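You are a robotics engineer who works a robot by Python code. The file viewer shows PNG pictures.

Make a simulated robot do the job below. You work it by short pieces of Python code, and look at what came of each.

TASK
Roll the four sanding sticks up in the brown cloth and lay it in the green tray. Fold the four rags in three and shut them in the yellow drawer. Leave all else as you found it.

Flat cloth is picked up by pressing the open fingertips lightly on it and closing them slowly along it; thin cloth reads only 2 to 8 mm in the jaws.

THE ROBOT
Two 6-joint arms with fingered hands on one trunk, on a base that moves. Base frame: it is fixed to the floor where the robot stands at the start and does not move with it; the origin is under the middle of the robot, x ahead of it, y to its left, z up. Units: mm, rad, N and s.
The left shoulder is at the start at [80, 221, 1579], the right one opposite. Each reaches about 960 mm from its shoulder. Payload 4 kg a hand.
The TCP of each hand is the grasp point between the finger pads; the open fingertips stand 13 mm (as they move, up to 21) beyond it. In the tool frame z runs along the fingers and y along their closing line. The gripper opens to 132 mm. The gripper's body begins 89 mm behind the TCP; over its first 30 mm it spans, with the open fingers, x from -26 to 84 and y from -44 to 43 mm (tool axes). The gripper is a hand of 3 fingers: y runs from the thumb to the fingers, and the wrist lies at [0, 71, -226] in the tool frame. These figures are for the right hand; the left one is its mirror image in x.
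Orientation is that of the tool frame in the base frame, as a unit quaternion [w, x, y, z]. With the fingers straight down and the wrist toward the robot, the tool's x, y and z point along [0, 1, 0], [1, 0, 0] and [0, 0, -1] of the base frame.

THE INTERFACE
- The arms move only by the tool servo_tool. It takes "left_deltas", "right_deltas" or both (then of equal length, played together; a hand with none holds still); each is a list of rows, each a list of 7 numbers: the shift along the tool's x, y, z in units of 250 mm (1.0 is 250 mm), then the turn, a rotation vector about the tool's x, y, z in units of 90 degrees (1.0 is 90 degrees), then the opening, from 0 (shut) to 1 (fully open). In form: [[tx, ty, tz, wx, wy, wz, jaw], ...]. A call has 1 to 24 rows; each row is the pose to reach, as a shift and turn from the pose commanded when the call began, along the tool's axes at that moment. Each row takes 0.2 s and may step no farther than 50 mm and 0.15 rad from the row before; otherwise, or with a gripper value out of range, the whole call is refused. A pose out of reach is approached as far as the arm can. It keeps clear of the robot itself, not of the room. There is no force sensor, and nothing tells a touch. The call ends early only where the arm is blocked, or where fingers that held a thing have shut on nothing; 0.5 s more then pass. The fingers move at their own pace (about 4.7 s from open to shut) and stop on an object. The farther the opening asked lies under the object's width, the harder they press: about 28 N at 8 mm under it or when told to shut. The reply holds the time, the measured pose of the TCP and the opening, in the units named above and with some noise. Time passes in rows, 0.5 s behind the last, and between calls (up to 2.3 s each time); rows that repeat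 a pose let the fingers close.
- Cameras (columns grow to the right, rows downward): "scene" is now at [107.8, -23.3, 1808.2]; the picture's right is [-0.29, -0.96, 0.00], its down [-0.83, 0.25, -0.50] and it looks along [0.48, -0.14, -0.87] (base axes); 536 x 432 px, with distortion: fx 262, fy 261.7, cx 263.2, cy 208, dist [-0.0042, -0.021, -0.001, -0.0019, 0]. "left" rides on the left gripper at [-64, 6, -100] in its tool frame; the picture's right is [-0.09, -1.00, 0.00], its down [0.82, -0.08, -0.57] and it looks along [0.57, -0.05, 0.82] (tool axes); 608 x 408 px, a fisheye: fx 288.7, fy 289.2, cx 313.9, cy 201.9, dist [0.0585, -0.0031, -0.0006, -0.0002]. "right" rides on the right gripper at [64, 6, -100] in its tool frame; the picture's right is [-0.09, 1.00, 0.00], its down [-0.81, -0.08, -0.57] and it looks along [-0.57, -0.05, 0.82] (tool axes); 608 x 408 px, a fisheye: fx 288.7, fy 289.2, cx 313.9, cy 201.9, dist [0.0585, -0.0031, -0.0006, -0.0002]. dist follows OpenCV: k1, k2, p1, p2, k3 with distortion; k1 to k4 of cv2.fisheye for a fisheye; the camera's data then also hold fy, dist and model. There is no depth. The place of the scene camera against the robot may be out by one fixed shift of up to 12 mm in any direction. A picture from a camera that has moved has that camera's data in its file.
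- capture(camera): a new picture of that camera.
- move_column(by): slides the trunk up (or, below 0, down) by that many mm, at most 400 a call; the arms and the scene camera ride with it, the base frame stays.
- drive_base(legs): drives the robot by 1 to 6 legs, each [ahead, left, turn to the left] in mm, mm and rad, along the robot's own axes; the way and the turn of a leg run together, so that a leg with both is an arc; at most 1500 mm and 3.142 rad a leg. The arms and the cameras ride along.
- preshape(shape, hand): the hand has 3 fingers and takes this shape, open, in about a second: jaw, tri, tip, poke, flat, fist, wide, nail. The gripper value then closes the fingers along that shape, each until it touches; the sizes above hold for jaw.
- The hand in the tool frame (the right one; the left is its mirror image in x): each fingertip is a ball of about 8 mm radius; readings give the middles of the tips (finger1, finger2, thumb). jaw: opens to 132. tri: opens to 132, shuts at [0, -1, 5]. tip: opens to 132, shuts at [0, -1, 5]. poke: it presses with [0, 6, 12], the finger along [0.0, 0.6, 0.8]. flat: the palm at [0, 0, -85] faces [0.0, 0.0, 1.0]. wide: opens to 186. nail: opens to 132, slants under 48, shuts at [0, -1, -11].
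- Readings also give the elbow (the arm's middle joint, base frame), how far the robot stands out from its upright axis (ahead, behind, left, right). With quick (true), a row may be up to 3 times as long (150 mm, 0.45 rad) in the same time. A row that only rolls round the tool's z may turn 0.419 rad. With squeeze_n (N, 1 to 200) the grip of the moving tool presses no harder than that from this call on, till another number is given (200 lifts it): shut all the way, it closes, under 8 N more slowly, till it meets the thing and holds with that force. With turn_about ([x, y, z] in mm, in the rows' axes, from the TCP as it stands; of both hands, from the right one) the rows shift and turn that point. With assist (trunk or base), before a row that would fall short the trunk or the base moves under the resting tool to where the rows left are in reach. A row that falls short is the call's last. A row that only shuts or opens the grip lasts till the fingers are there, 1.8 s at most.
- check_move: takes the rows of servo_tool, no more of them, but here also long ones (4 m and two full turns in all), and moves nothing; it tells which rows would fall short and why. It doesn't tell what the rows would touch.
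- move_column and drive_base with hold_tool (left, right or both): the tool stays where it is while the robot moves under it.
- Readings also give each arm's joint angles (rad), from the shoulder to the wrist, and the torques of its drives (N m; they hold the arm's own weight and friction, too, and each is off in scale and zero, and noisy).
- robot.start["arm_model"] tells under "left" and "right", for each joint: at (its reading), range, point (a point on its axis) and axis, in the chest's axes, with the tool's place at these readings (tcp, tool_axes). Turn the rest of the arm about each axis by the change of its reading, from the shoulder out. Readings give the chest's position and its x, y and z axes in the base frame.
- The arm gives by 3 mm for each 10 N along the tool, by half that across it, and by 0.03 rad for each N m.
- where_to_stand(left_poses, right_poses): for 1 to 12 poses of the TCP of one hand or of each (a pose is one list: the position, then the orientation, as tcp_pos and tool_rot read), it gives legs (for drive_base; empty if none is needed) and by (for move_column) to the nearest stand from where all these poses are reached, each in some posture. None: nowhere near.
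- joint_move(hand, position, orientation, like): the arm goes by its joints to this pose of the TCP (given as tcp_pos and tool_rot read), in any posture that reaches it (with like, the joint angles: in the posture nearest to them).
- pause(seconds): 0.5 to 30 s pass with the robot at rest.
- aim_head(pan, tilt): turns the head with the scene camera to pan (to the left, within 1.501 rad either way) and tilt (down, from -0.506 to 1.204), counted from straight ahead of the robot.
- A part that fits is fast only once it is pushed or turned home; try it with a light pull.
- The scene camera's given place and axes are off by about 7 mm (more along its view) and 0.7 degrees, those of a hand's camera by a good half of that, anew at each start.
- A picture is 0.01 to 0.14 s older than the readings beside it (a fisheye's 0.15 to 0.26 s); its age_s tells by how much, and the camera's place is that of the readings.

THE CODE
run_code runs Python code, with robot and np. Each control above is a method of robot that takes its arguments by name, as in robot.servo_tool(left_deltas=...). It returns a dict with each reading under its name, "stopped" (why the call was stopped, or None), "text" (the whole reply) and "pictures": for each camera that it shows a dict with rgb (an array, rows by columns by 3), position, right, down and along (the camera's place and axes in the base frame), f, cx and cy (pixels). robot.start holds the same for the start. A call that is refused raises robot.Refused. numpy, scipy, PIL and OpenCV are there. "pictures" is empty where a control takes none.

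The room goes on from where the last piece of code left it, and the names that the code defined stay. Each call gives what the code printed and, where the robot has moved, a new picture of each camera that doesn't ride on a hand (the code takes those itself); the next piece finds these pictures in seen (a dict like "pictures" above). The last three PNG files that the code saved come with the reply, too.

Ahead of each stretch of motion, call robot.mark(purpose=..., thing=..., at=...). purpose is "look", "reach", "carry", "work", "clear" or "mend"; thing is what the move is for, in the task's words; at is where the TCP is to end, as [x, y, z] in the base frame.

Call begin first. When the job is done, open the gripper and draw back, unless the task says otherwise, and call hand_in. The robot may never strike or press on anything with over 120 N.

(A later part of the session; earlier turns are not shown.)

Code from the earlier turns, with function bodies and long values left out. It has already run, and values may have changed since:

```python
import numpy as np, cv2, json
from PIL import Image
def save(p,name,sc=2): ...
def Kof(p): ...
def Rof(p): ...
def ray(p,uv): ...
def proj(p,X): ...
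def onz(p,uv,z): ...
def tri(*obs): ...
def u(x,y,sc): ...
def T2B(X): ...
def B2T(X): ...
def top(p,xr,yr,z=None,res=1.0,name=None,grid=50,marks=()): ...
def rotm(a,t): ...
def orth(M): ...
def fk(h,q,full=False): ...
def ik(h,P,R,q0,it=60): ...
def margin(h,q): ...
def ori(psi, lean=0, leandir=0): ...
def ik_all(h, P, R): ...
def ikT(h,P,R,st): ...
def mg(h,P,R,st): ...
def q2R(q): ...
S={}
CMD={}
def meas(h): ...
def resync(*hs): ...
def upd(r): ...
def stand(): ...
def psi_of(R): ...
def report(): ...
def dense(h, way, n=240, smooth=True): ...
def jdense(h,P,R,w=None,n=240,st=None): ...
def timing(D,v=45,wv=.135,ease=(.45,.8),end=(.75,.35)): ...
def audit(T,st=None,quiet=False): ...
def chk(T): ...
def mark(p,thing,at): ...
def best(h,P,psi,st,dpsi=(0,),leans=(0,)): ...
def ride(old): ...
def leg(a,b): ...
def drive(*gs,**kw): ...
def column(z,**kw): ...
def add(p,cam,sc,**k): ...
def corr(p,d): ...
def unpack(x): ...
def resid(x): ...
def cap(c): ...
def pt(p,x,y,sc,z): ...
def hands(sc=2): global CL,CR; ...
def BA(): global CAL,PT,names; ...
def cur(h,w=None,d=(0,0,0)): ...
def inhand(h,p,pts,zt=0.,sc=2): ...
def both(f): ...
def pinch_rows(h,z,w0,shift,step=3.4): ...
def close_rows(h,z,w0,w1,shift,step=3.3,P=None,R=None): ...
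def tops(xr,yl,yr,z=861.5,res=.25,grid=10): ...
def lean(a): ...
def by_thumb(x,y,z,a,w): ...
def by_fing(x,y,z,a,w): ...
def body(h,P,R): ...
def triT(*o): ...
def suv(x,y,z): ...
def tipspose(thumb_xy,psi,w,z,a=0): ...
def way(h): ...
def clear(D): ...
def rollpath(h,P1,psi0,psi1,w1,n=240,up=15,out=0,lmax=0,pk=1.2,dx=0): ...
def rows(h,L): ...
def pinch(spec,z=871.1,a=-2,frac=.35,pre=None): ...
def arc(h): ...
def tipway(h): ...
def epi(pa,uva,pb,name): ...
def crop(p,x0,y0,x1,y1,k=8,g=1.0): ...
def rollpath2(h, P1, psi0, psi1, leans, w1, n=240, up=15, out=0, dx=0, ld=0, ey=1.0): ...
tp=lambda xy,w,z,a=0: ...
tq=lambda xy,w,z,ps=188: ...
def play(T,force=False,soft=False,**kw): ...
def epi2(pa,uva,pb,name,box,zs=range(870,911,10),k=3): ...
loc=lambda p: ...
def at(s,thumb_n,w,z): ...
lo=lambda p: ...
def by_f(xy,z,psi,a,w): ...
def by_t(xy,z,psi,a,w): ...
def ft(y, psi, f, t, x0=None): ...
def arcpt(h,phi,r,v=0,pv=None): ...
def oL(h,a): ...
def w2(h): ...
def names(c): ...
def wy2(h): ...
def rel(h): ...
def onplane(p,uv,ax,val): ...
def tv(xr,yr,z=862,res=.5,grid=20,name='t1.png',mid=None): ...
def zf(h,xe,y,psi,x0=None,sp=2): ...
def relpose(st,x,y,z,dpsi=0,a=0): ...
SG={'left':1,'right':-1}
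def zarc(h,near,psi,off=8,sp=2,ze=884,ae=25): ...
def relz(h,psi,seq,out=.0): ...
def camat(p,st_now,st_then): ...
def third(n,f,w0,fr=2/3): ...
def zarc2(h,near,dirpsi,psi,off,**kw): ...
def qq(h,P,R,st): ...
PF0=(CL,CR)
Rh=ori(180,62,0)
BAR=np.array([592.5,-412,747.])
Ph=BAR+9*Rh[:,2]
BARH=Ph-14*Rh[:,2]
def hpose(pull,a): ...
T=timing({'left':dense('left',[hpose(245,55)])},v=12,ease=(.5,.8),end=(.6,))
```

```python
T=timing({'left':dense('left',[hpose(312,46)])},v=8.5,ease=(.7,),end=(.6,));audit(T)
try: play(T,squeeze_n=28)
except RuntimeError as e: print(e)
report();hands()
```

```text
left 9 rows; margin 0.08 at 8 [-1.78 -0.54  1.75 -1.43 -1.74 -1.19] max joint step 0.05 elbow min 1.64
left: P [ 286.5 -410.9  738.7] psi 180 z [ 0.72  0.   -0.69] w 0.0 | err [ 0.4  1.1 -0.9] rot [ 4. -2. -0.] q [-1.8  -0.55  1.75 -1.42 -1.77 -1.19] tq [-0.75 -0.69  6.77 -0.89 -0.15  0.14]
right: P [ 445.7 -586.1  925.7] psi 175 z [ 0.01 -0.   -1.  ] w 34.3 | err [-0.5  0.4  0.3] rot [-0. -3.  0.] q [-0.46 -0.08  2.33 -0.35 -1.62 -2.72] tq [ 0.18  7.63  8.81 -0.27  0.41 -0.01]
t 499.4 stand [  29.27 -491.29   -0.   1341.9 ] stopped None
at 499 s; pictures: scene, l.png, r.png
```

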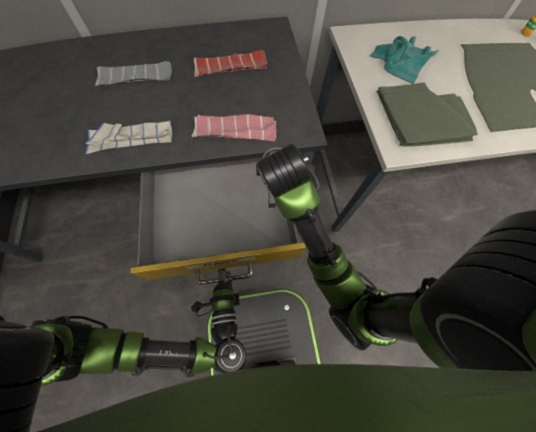

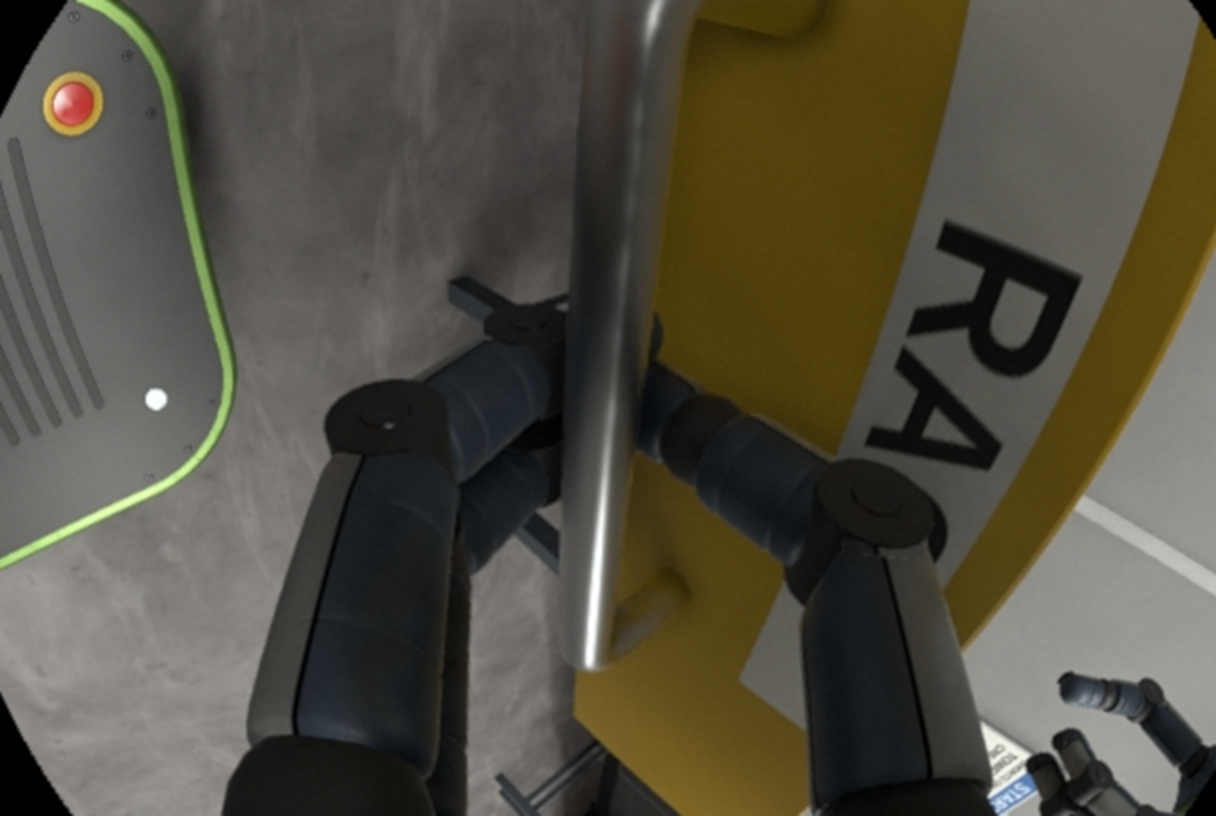

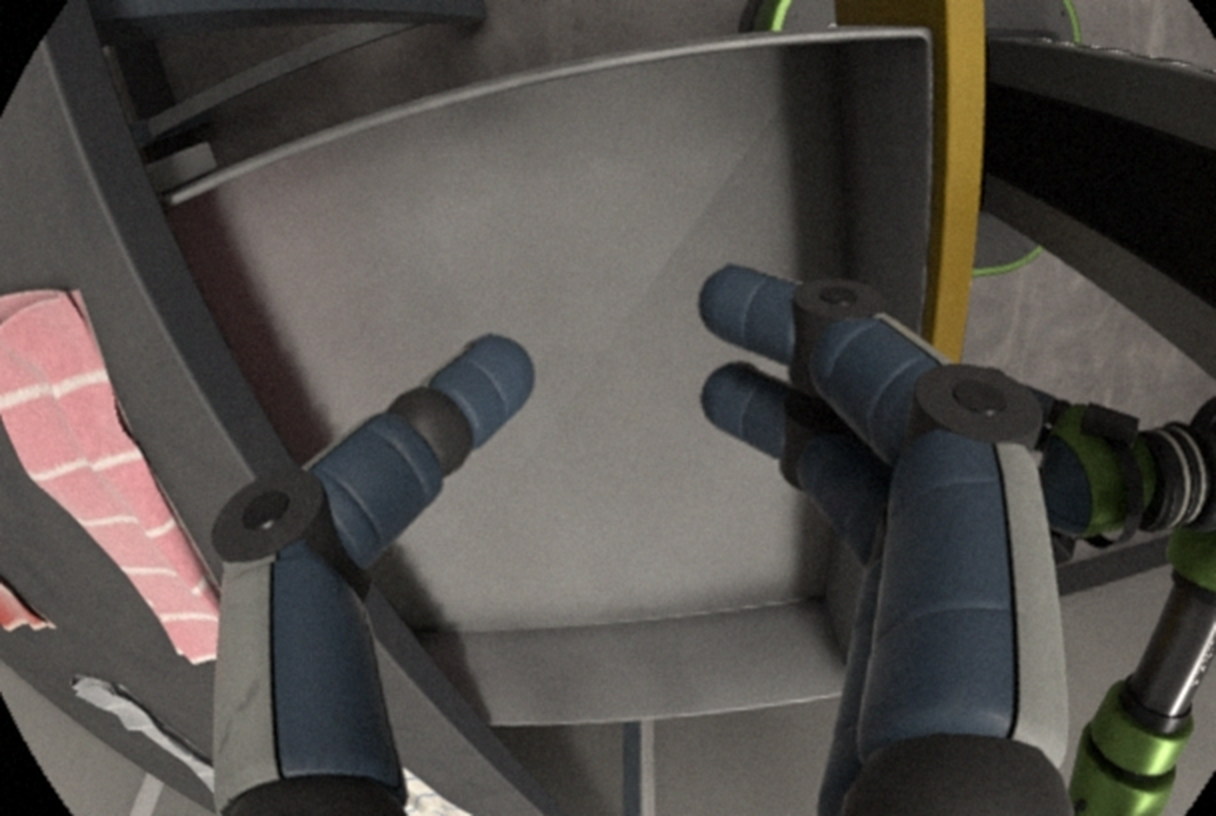

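```python
p=cap('scene');Image.fromarray(crop(p,240,300,640,580,k=5,g=.7)).save('t1.png')
def yz(p,uv):
    o=B2T(p['position']);d=B2T(ray(p,uv))[0];return o,d
def lineX(*obs):
    A=[];b=[]
    for p_,uv in obs:
        o,d=yz(p_,uv);n=np.array([d[2],-d[1]]);n/=np.linalg.norm(n);A.append(n);b.append(n@o[1:])
    return np.linalg.lstsq(np.array(A),np.array(b),rcond=None)[0]
print('floor/left wall',lineX((CR,u(600,623,2)),(p,u(153,215,1))),'top of left wall',lineX((CR,u(600,721,2)),(p,u(140,215,1))))
for z in(705,712,720): print(z,pt(CR,600,623,2,z),pt(CR,824,597,2,z),pt(CR,848,150,2,z))
for z in(795,805,815): print(z,pt(CR,600,721,2,z),pt(CR,926,37,2,z),pt(CR,500,85,2,z))
```

```text
floor/left wall [-186.59  714.1 ] top of left wall [-186.44  815.29]
705 [ 549.55 -173.11  705.  ] [ 330.45 -168.78  705.  ] [ 322.89 -573.72  705.  ]
712 [ 546.98 -183.47  712.  ] [ 332.68 -179.24  712.  ] [ 325.28 -575.33  712.  ]
720 [ 544.05 -195.32  720.  ] [ 335.22 -191.19  720.  ] [ 328.02 -577.16  720.  ]
795 [ 553.22 -141.91  795.  ] [ 317.98 -637.83  795.  ] [ 483.81 -641.49  795.  ]
805 [ 547.96 -163.85  805.  ] [ 322.95 -638.23  805.  ] [ 481.57 -641.73  805.  ]
815 [ 542.71 -185.8   815.  ] [ 327.92 -638.63  815.  ] [ 479.33 -641.97  815.  ]
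at 499 s; pictures: t1.png
```

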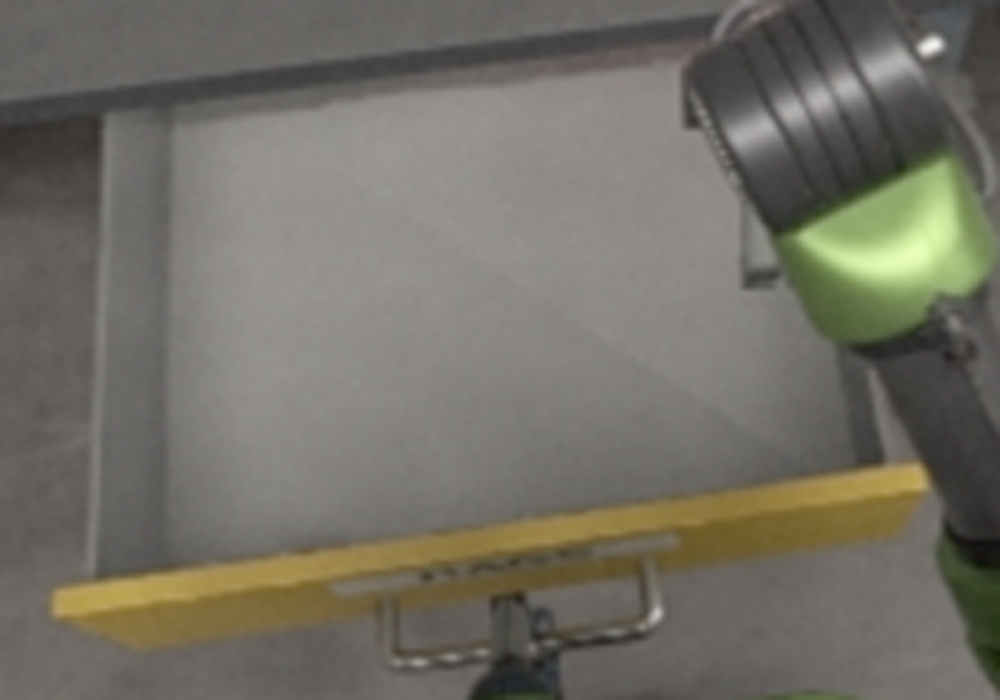

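```python
TH_={'left':(744,-429),'right':(705,-602)}
PS0={'left':176,'right':172}
def tp(h,xy,z,psi,a=-1,w=44): return by_t(xy,z,psi,a,w)
P0,R0,_=CMD['left']
A=[(P0-2*R0[:,2],R0,8),(P0-5*R0[:,2],R0,16),(P0-9*R0[:,2],ori(180,45,0),24),(P0-20*R0[:,2]+[0,-3,0],ori(180,42,0),26)]
C0=list(CMD['left']);CMD['left']=list(A[-1])
WL=[((264,-422,790),ori(180,37,0),26,1.2),((272,-425,845),ori(180,37,0),28,2.5),((330,-425,885),ori(179,33,0),32,4),((520,-425,925),ori(178,14,0),40,8),(*tp('left',TH_['left'],915,176),12.5)]
WR=[(None,None,None,4),((540,-590,930),ori(174),40,8),(*tp('right',TH_['right'],915,172),12.5)]
D={'left':dense('left',WL),'right':dense('right',WR)};T=timing(D,v=44,ease=(.6,.9));CMD['left']=C0
T['left']=A+T['left'];T['right']=[tuple(CMD['right'])]*len(A)+T['right'];audit(T);clear(D)
for P,R,w in T['left'][:12]:
    th=P+R@[0,-(w/2+8.5),4];kn=P+R@[0,-(48+w/3),-45];fi=P+R@[0,(w/2+8.5),5];print(np.round(th[[0,2]]),np.round(kn[[0,2]]),np.round(fi[[0,2]]),round(float(mg('left',P,R,stand())),2))
```

```text
left 19 rows; margin 0.05 at 3 [-1.82 -0.57  1.85 -1.36 -1.77 -1.25] max joint step 0.28 elbow min 1.41
right 19 rows; margin 0.20 at 16 [-0.26  0.37  1.74 -0.24 -1.47 -2.81] max joint step 0.11 elbow min 1.60
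0 [ 272. -415.  754.] [ 446. -587.  925.] [ 0.67  0.   -0.74] 236 (np.int64(3), np.int64(0)) 445
20 [ 264. -421.  785.] [ 446. -587.  925.] [ 0.61  0.   -0.79] 222 (np.int64(3), np.int64(0)) 414
40 [ 268. -425.  829.] [ 446. -587.  925.] [ 0.6  0.  -0.8] 203 (np.int64(3), np.int64(2)) 385
60 [ 290. -425.  865.] [ 446. -587.  925.] [ 0.58 -0.   -0.82] 180 (np.int64(3), np.int64(2)) 345
80 [ 338. -425.  888.] [ 447. -587.  925.] [ 0.53 -0.   -0.85] 160 (np.int64(3), np.int64(2)) 290
100 [ 386. -425.  903.] [ 460. -587.  926.] [ 0.46 -0.   -0.89] 156 (np.int64(3), np.int64(2)) 245
120 [ 437. -425.  916.] [ 488. -588.  928.] [ 0.38 -0.   -0.93] 159 (np.int64(1), np.int64(0)) 213
140 [ 488. -425.  923.] [ 521. -589.  930.] [ 0.3  -0.   -0.96] 163 (np.int64(1), np.int64(0)) 190
160 [ 537. -425.  925.] [ 550. -590.  930.] [ 0.22 -0.   -0.98] 164 (np.int64(0), np.int64(0)) 174
180 [ 583. -425.  925.] [ 579. -592.  929.] [ 0.16 -0.   -0.99] 164 (np.int64(2), np.int64(2)) 166
200 [ 628. -426.  924.] [ 610. -594.  927.] [ 0.1  -0.   -0.99] 164 (np.int64(6), np.int64(6)) 164
220 [ 673. -426.  922.] [ 642. -596.  923.] [ 0.04  0.   -1.  ] 166 (np.int64(6), np.int64(6)) 166
[296. 747.] [288. 809.] [280. 729.] 0.07
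[297. 752.] [287. 813.] [275. 728.] 0.06
[297. 758.] [287. 817.] [269. 728.] 0.05
[290. 765.] [284. 825.] [259. 735.] 0.05
[284. 787.] [281. 847.] [251. 759.] 0.06
[286. 823.] [284. 883.] [251. 796.] 0.09
[296. 862.] [295. 922.] [260. 834.] 0.16
[331. 886.] [331. 946.] [292. 858.] 0.24
[370. 900.] [373. 960.] [328. 874.] 0.19
[410. 911.] [418. 970.] [365. 887.] 0.16
[451. 920.] [462. 978.] [403. 898.] 0.18
[492. 926.] [507. 983.] [441. 907.] 0.23
at 499 s; pictures: none, as the robot has not moved
```

```python
mark('reach','pink rag',T['left'][-1][0])
play(T,soft=True,squeeze_n=25);report();hands();tv((620,840),(-680,-340),z=868)
```

```text
left: P [ 712.5 -427.3  920.4] psi 176 z [-0.02 -0.   -1.  ] w 42.1 | err [-1.1 -0.4  0.9] rot [-1.  3. -5.] q [-0.27  0.55  1.44 -0.13 -1.33 -2.95] tq [ 0.5  18.34  7.3  -0.01  0.65  0.03]
right: P [ 674.1 -598.3  921. ] psi 172 z [-0.02 -0.   -1.  ] w 42.4 | err [-0.8 -0.5  1.5] rot [-4. -1.  4.] q [-0.25  0.44  1.63 -0.24 -1.43 -2.81] tq [ 0.11 18.46  9.09 -0.34  0.47  0.03]
t 503.8 stand [  31.35 -492.12   -0.   1341.9 ] stopped None
at 504 s; pictures: scene, l.png, r.png, t1.png
```

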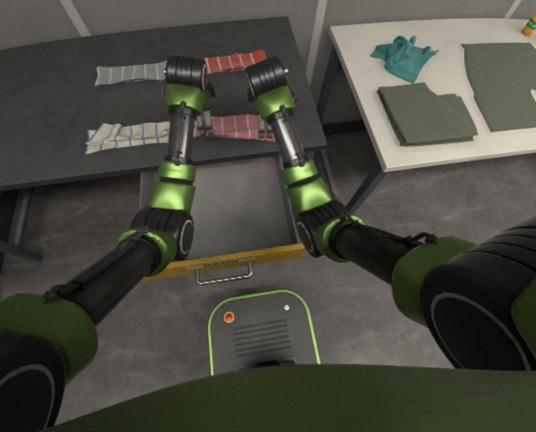

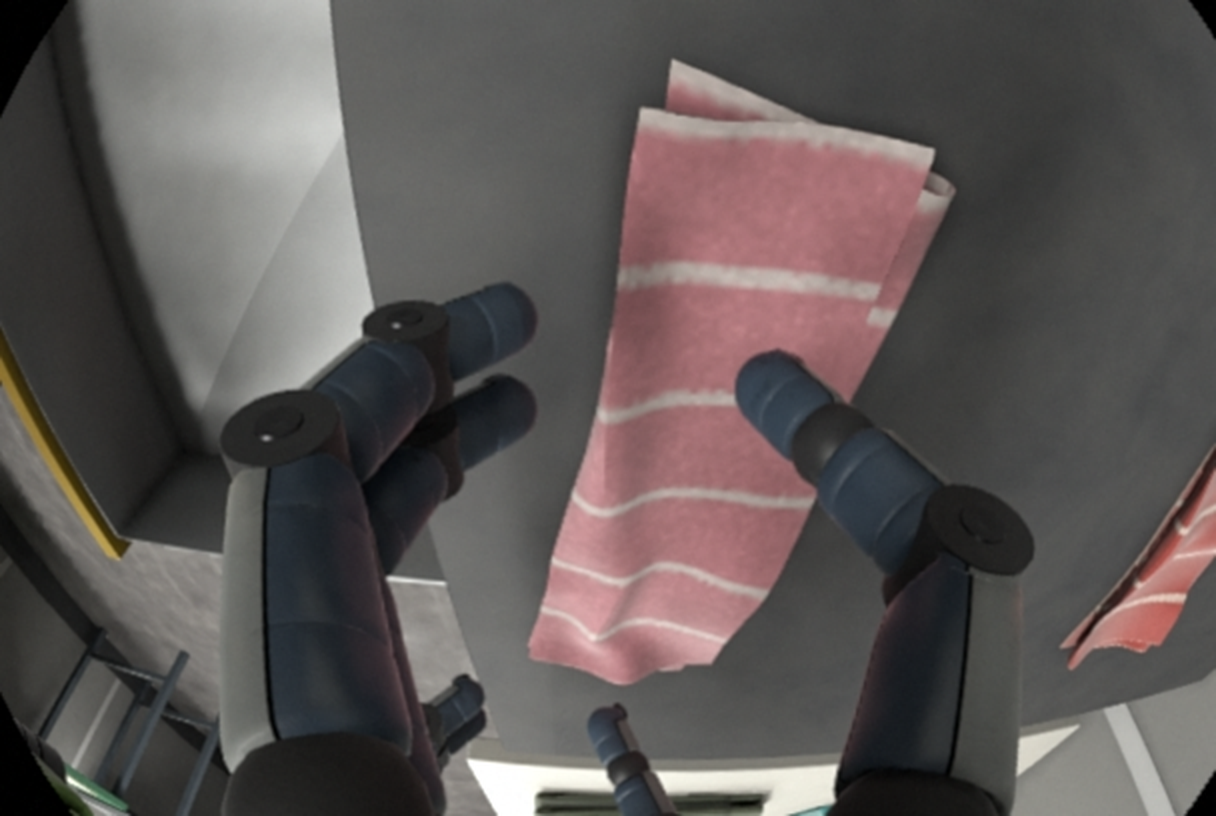

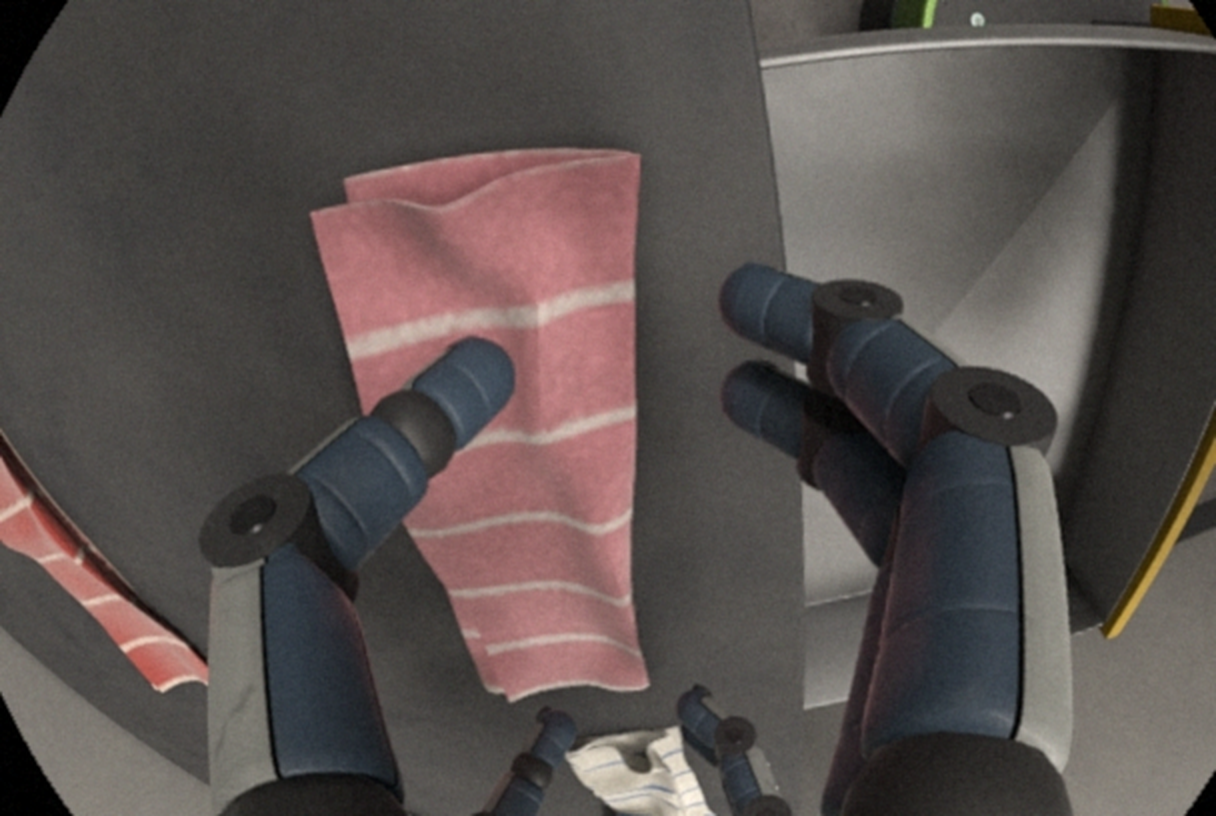

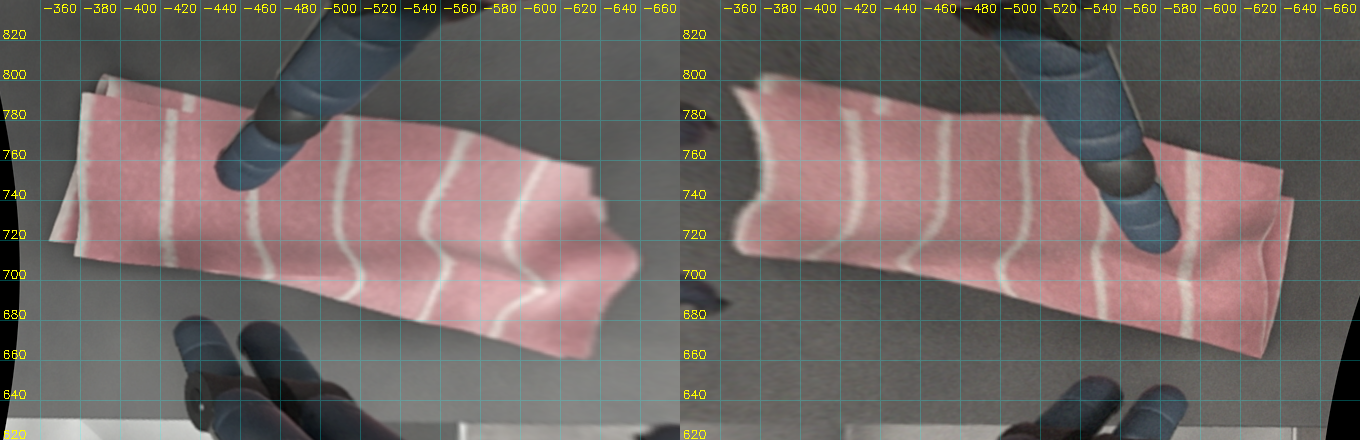

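```python
A0={'left':np.array([747,-430.]),'right':np.array([710,-601.])};A1={'left':np.array([640,-402.5]),'right':np.array([640,-577.5])}
def slidept(h,s):
    c0=(A0['left']+A0['right'])/2;c1=(A1['left']+A1['right'])/2;v0=A0['left']-c0;v1=A1['left']-c1
    t0,t1=np.arctan2(*v0[::-1]),np.arctan2(*v1[::-1]);t=t0+(t1-t0)*s;r=np.linalg.norm(v0)*(1-s)+np.linalg.norm(v1)*s
    return c0+(c1-c0)*s+SG[h]*r*np.array([np.cos(t),np.sin(t)])
def sl(h,s,z=871,a=-1,w=44): return by_t(slidept(h,s),z,PS0[h]+(180-PS0[h])*s,a,w)
T={h:[sl(h,0,900),sl(h,0,884),sl(h,0,875),sl(h,0,871),sl(h,.05),sl(h,.15),sl(h,.27),sl(h,.38)] for h in SG};audit(T)
mark('carry','pink rag',sl('left',1)[0])
play(T,soft=True);report();hands();tv((600,820),(-680,-340),z=868);print(S['left_fingertips'],S['right_fingertips'])
```

```text
left 8 rows; margin 0.06 at 0 [-0.27  0.55  1.38 -0.13 -1.27 -2.94] max joint step 0.06 elbow min 1.33
right 8 rows; margin 0.19 at 7 [-0.26  0.35  1.62 -0.22 -1.33 -2.81] max joint step 0.04 elbow min 1.51
left: P [ 675.3 -418.1  876.5] psi 177 z [-0.01 -0.   -1.  ] w 43.2 | err [-0.7 -0.4  1. ] rot [-3. -4. -1.] q [-0.28  0.41  1.54 -0.15 -1.28 -2.91] tq [ 0.23 16.05  7.51  0.01  0.44 -0.05]
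right: P [ 653.  -590.   876.7] psi 175 z [-0.01  0.   -1.  ] w 42.9 | err [-0.  -0.1  1.2] rot [-0. -9. -1.] q [-0.27  0.35  1.64 -0.23 -1.33 -2.81] tq [-0.15 14.67  8.77  0.09  0.15  0.03]
t 506.2 stand [  31.03 -492.16   -0.   1341.9 ] stopped None
[[-11.1, 30.8, 5.1], [11.3, 30.0, 4.6], [-0.2, -30.7, 4.4]] [[12.0, 28.1, 4.9], [-12.0, 29.9, 6.6], [-0.1, -31.3, 4.0]]
at 506 s; pictures: scene, l.png, r.png, t1.png
```

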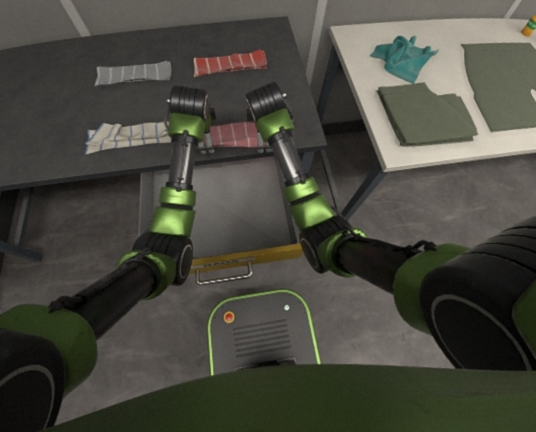

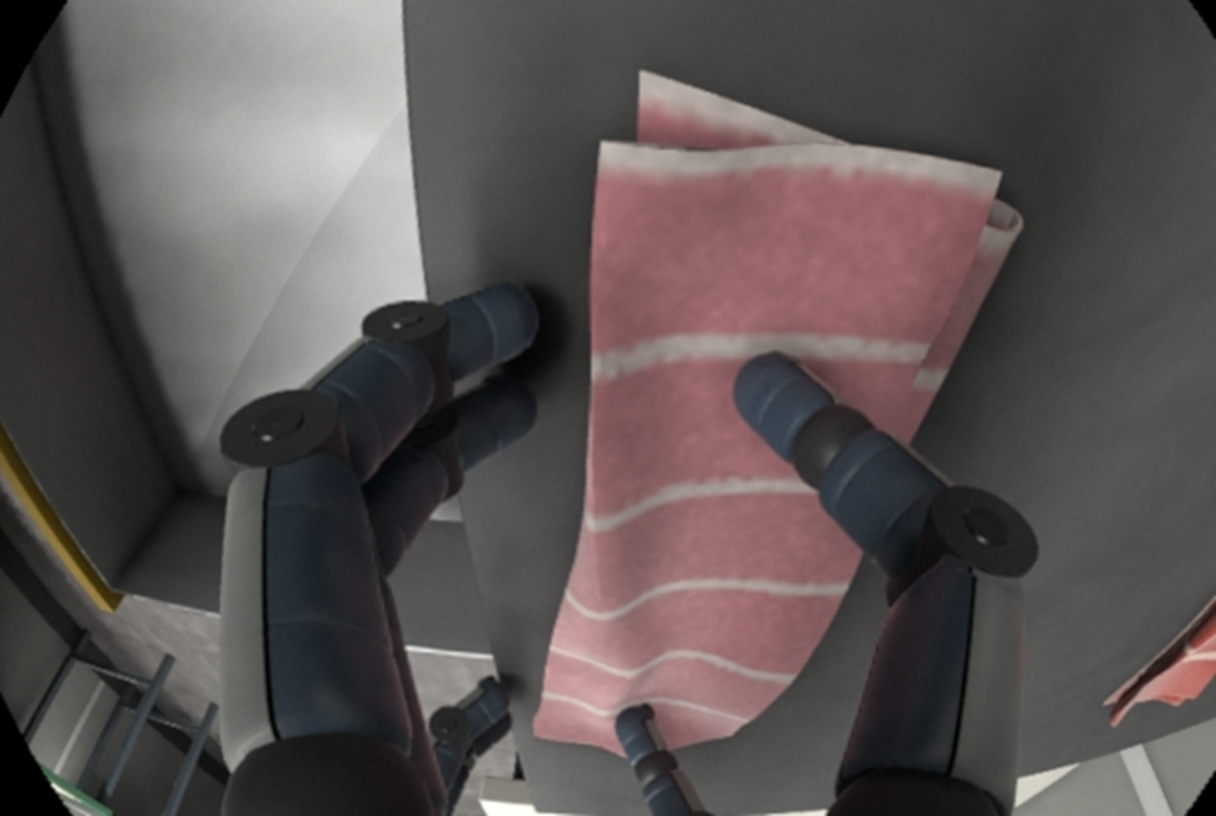

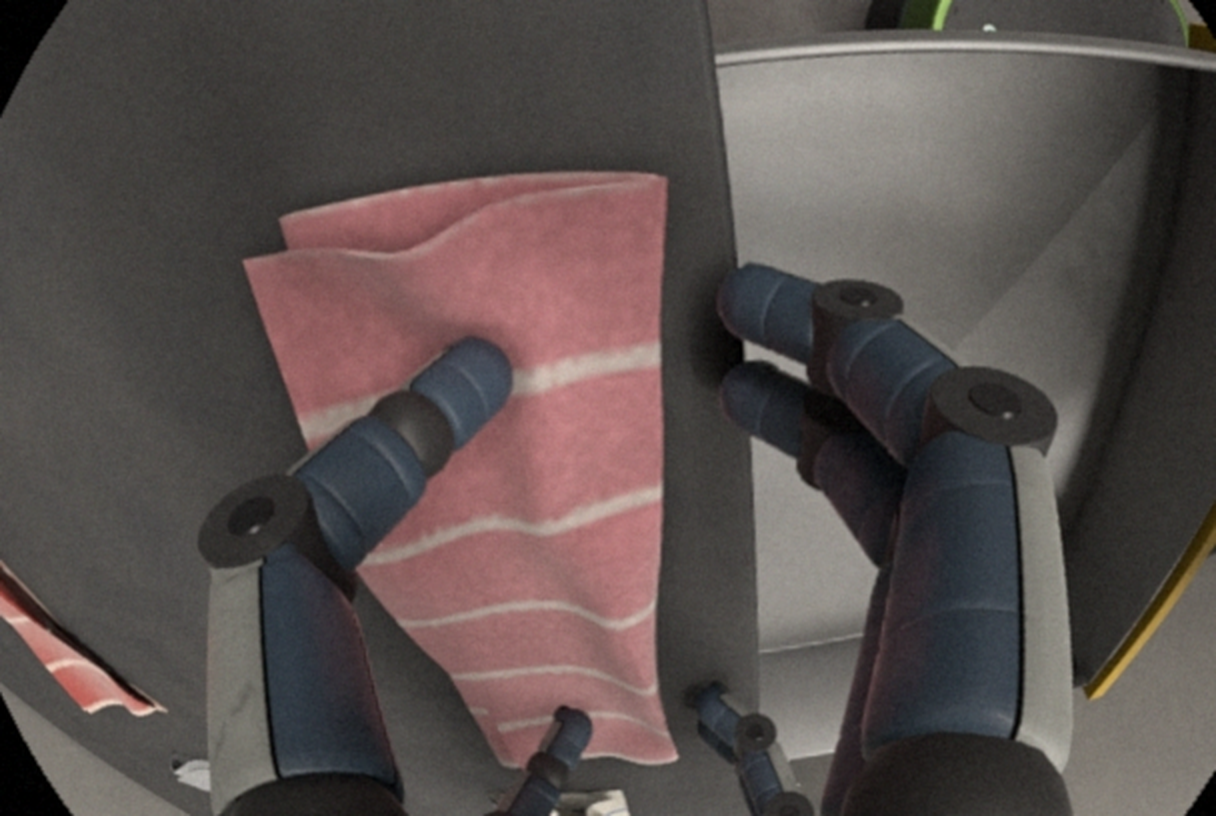

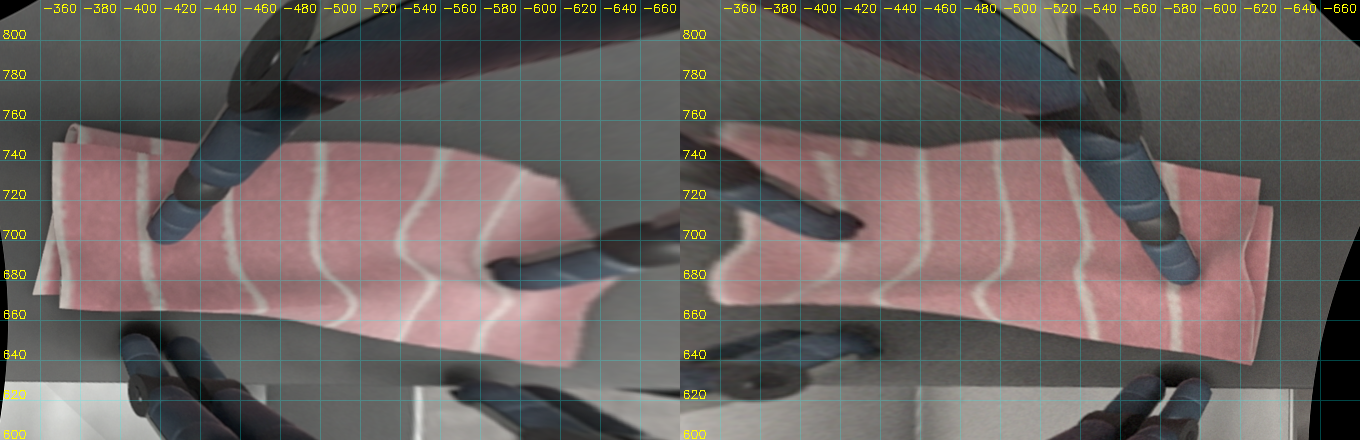

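```python
def edgerows(y,psi=180,x0=668,z=871):
    L=[by_t((x,y),z,psi,a,44) for x,a in((x0-.5,6.5),(x0-1,14),(x0-1.5,21.5),(x0-2,29),(665.5,36),(662,42.5),(658,48),(654.5,52))]
    L+=[by_t((617+.616*(w+17),y),z-(.5 if w<20 else 0),psi,52,w) for w in(38,32,26,20,14,8,3,0,0)]
    return L
T={'left':[by_t((696,-415.5),871,178,-1,44),by_t((682,-410),871,179,-1,44),by_t((670,-406),871,180,1,44)]+edgerows(-405.5),
   'right':[by_t((679.5,-589),871,176.5,-1,44),by_t((674,-585),871,178.5,-1,44),by_t((669,-581.5),871,180,1,44)]+edgerows(-581)}
audit(T)
print([tuple(np.round((P+R@[0,w/2+8.5,5])[[0,2]])) for P,R,w in T['left']])
play(T,soft=True,squeeze_n=25);report();hands()
```

```text
left 20 rows; margin 0.10 at 0 [-0.28  0.39  1.55 -0.16 -1.29 -2.9 ] max joint step 0.34 elbow min 1.55
right 20 rows; margin 0.13 at 2 [-0.28  0.3   1.69 -0.19 -1.3  -2.88] max joint step 0.35 elbow min 1.63
[(np.float64(635.0), np.float64(871.0)), (np.float64(621.0), np.float64(871.0)), (np.float64(609.0), np.float64(869.0)), (np.float64(607.0), np.float64(863.0)), (np.float64(608.0), np.float64(855.0)), (np.float64(610.0), np.float64(848.0)), (np.float64(613.0), np.float64(841.0)), (np.float64(617.0), np.float64(834.0)), (np.float64(618.0), np.float64(829.0)), (np.float64(618.0), np.float64(825.0)), (np.float64(618.0), np.float64(822.0)), (np.float64(618.0), np.float64(827.0)), (np.float64(618.0), np.float64(832.0)), (np.float64(618.0), np.float64(836.0)), (np.float64(618.0), np.float64(841.0)), (np.float64(618.0), np.float64(845.0)), (np.float64(618.0), np.float64(850.0)), (np.float64(618.0), np.float64(854.0)), (np.float64(618.0), np.float64(856.0)), (np.float64(618.0), np.float64(856.0))]
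left: P [ 618.2 -405.7  869.3] psi -180 z [ 0.79  0.   -0.61] w 12.5 | err [-0.9 -0.2  3. ] rot [-2. -3.  3.] q [-0.44 -0.17  1.81 -1.51 -0.44 -1.65] tq [-0.2   3.37  4.74  0.28 -0.01 -0.07]
right: P [ 618.3 -580.8  867.5] psi 180 z [ 0.79  0.   -0.61] w 9.6 | err [-0.8  0.2  1.2] rot [ 1. -1.  0.] q [-0.43 -0.17  1.81 -1.52 -0.43 -1.65] tq [-0.16  7.05  9.16 -0.43  0.17 -0.01]
t 510.7 stand [  28.5  -492.06   -0.   1342.  ] stopped None
at 511 s; pictures: scene, l.png, r.png
```

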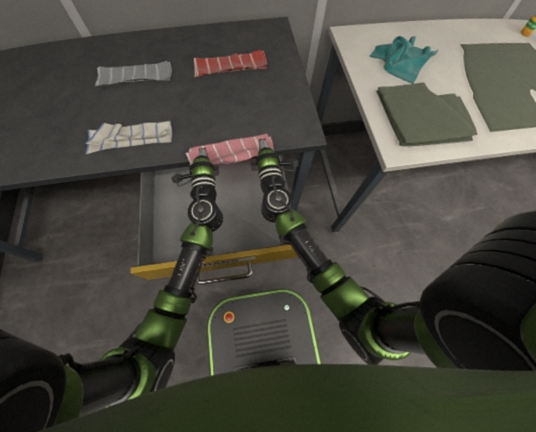

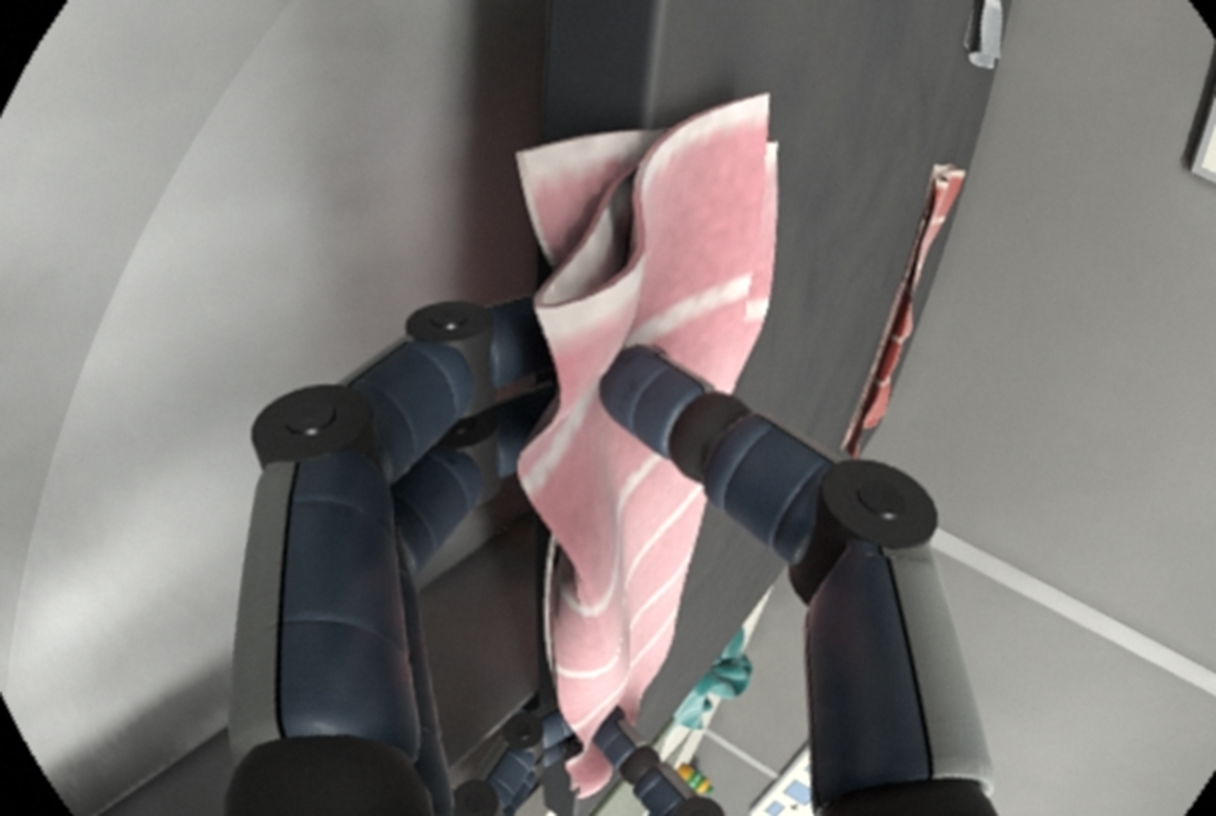

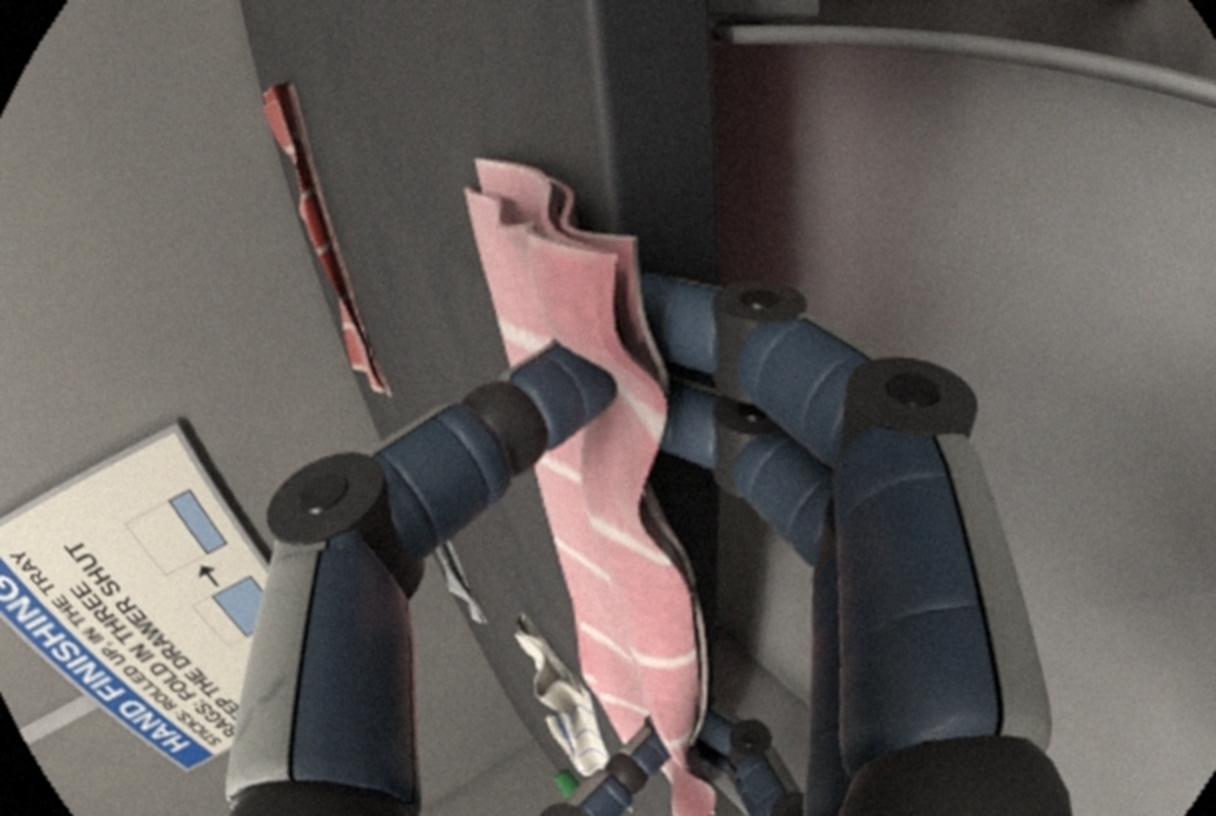

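```python
Pl=np.array([555.4,-408,771.1]);Rl=ori(180,55,0)
for nm,uv,y in(('finger knuckle',(603,450),-420),('thumb knuckle',(490,590),-408),('body',(640,497),-408),('wrist',(815,570),-408)):
    print(nm,np.round(Rl.T@(onplane(PF0[1],u(*uv,2),1,y)-Pl)))
def laypath(h,xe,yc,zf,half,pre):
    y=yc+SG[h]*half
    return pre+[((xe+12,y,zf+100),ori(180,40,0),0),((xe+24,y,zf+66),ori(180,38,0),0),((xe+14,y,zf+42),ori(180,32,0),0),((xe,y,zf+24),ori(180,25,0),0)]
def prelift(h,yc,half):
    P=CMD[h][0];y1=yc+SG[h]*half;f=lambda s:P[1]+(y1-P[1])*s
    return [((P[0]-10,f(.03),879),ori(180,52,0),0),((P[0]-38,f(.2),887),ori(180,50,0),0),((P[0]-60,f(.6),868),ori(180,45,0),0)]
W={h:laypath(h,555,-432,713,89.5,prelift(h,-432,89.5)) for h in SG}
T=timing({h:dense(h,W[h]) for h in SG},v=20,wv=.1);audit(T)
print([[round(float(mg(h,(x,-432+SG[h]*95,z),ori(180,a,0),stand())),2) for h in SG] for x,z,a in((520,740,5),(510,790,0),(520,900,0),(420,740,5),(420,880,0))])
```

```text
finger knuckle [ 12.  59. -36.]
thumb knuckle [ -0. -53. -39.]
body [  0.  44. -73.]
wrist [   0.   37. -186.]
left 14 rows; margin 0.45 at 13 [-0.24 -0.21  1.73 -0.53 -0.45 -2.55] max joint step 0.18 elbow min 1.72
right 14 rows; margin 0.61 at 3 [-0.54 -0.24  1.95 -1.28 -0.57 -1.89] max joint step 0.13 elbow min 1.60
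[[0.12, 0.49], [0.07, 0.39], [0.02, 0.27], [0.24, 0.67], [0.1, 0.34]]
at 511 s; pictures: none, as the robot has not moved
```

```python
mark('carry','pink rag',W['left'][-1][0])
play(T,soft=True,squeeze_n=25);report();hands();tv((480,660),(-600,-270),z=718)
```

```text
left: P [ 554.7 -343.3  737.6] psi 180 z [ 0.43 -0.   -0.9 ] w 9.6 | err [-0.3 -0.8  0.6] rot [-1. -3. -3.] q [-0.24 -0.22  1.74 -0.53 -0.45 -2.55] tq [ 0.44  5.02  7.36 -0.43  0.46 -0.13]
right: P [ 554.8 -520.4  737.5] psi -180 z [ 0.43  0.   -0.9 ] w 4.7 | err [-0.2  1.1  0.5] rot [ 2. -5.  2.] q [-0.59 -0.09  1.61 -0.92 -0.69 -2.07] tq [ 1.77  7.96 10.22 -0.88  0.06 -0.26]
t 514.5 stand [  28.88 -491.73   -0.   1341.9 ] stopped None
at 515 s; pictures: scene, l.png, r.png, t1.png
```

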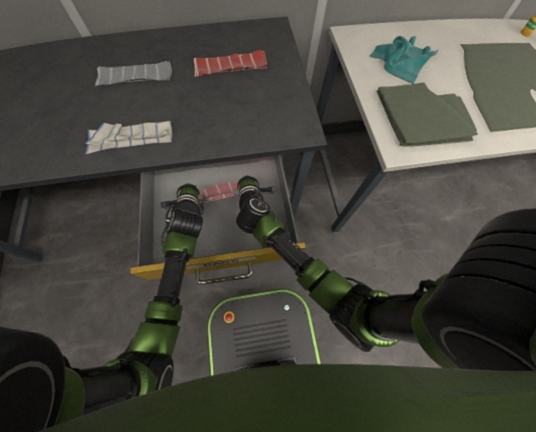

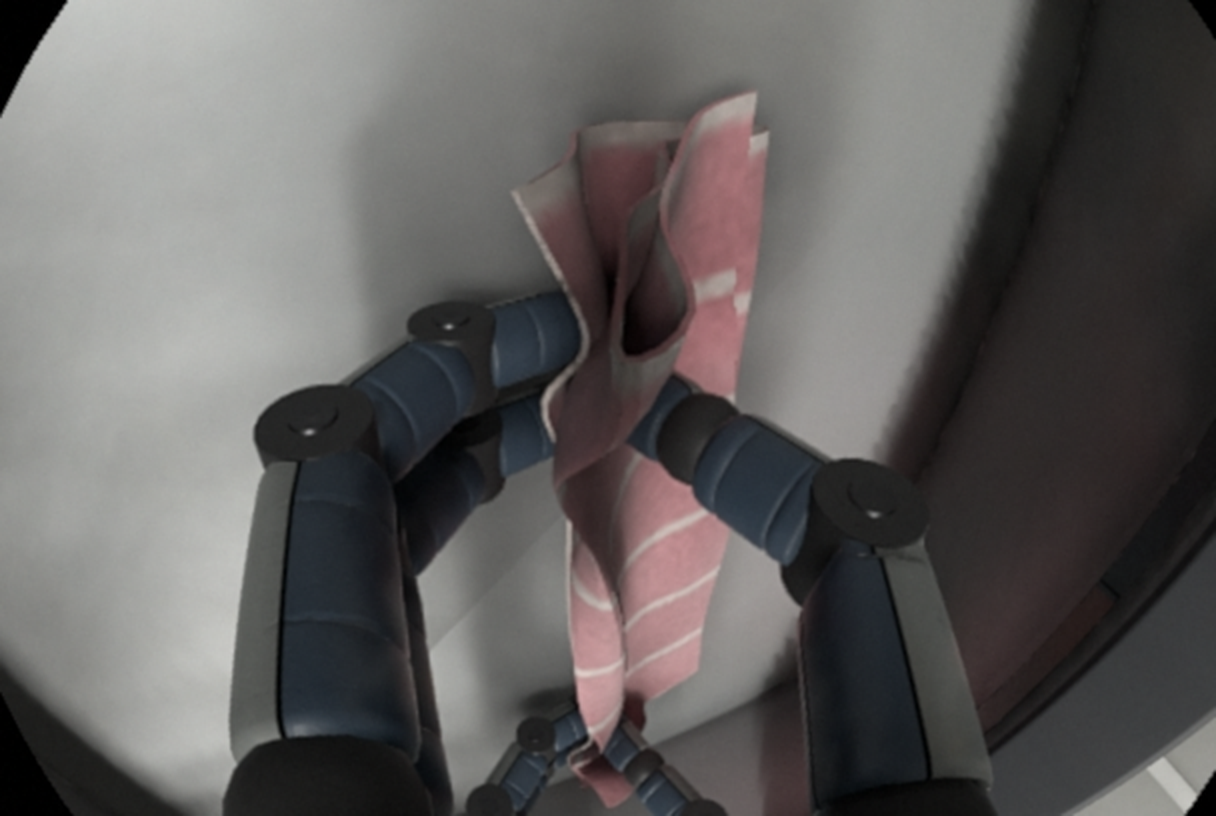

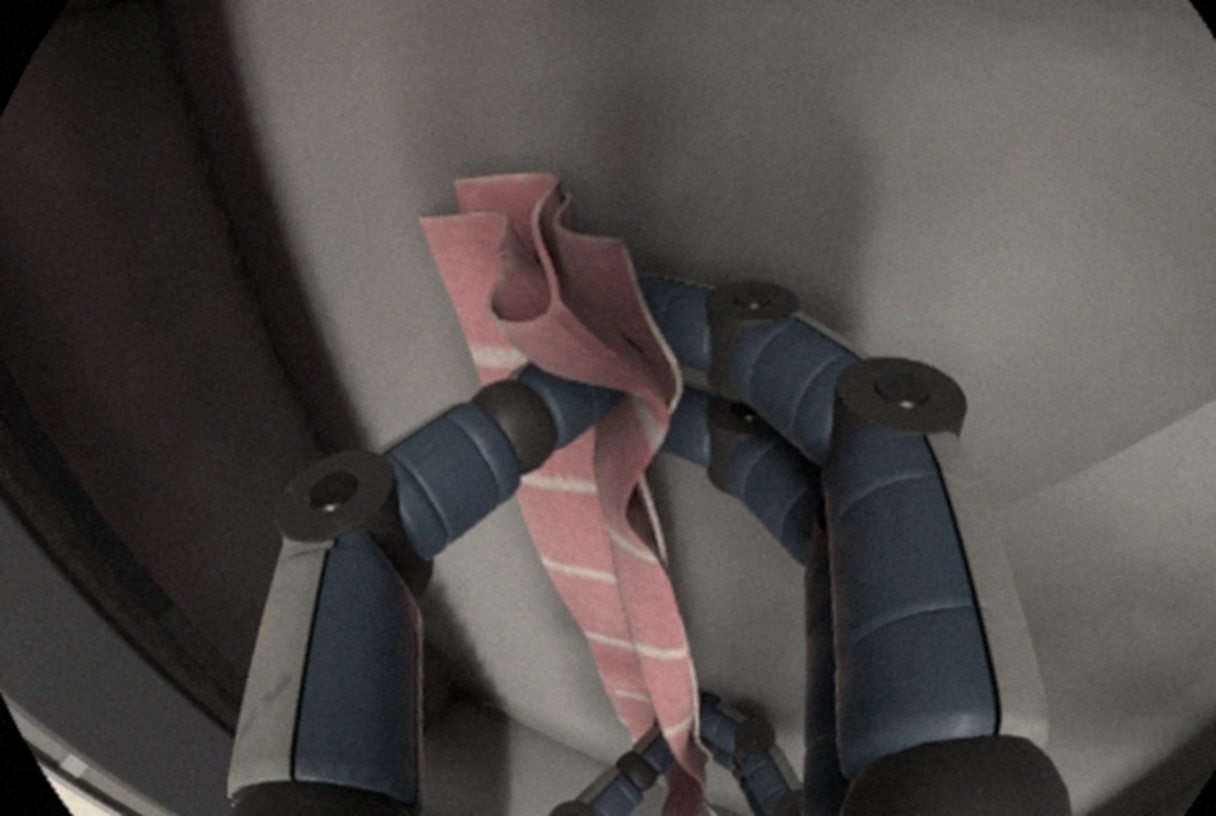

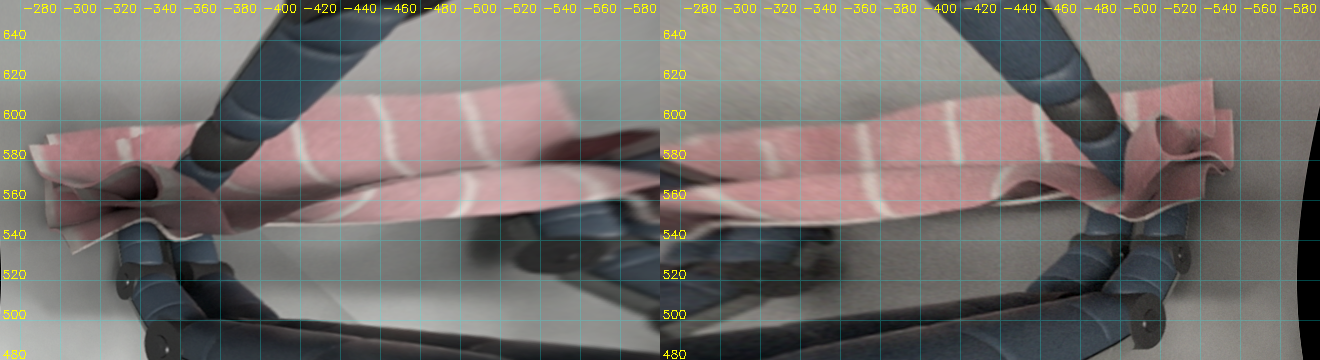

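```python
def reld(h,zf,stroke=44,out=14,psi=180):
    P0,R0,_=CMD[h];t0=P0+R0@np.array([0,-8.5,4])
    seq=((.04,24,24,12),(.11,23,20,17),(.22,22,16,21),(.36,21,13,25),(.52,20.5,11,28),(.68,20.5,9,30),(.84,21,8,32),(1,23,7,32),(1.08,32,6,32),(1.08,50,6,32),(1.0,75,6,32))
    return [by_t((t0[0]-stroke*f,t0[1]+SG[h]*out*min(f,1)),zf+z,psi,a,w) for f,z,a,w in seq]
T={h:reld(h,713) for h in SG};audit(T)
mark('clear','pink rag',T['left'][-1][0])
play(T,soft=True,squeeze_n=25);report();hands();tv((480,660),(-600,-270),z=720)
```

```text
left 11 rows; margin 0.09 at 10 [-0.19 -0.21  2.   -0.17 -1.01 -2.92] max joint step 0.11 elbow min 1.74
right 11 rows; margin 0.45 at 10 [-0.54 -0.09  1.89 -0.42 -1.11 -2.55] max joint step 0.12 elbow min 1.62
left: P [ 495.2 -328.7  789.7] psi -180 z [ 0.1  -0.01 -0.99] w 30.7 | err [-0.4 -0.2  0.3] rot [-6.  2.  1.] q [-0.19 -0.22  2.01 -0.16 -1.01 -2.92] tq [ 0.64  5.46  7.81  0.04  0.57 -0.04]
right: P [ 495.5 -535.4  790.2] psi 180 z [ 0.11 -0.   -0.99] w 30.2 | err [-0.1  0.1  0.8] rot [-2. -3. -0.] q [-0.55 -0.1   1.9  -0.43 -1.11 -2.54] tq [ 0.49  8.65 10.13 -0.33  0.39 -0.08]
t 517.3 stand [  29.19 -491.69   -0.   1341.9 ] stopped None
at 517 s; pictures: scene, l.png, r.png, t1.png
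```

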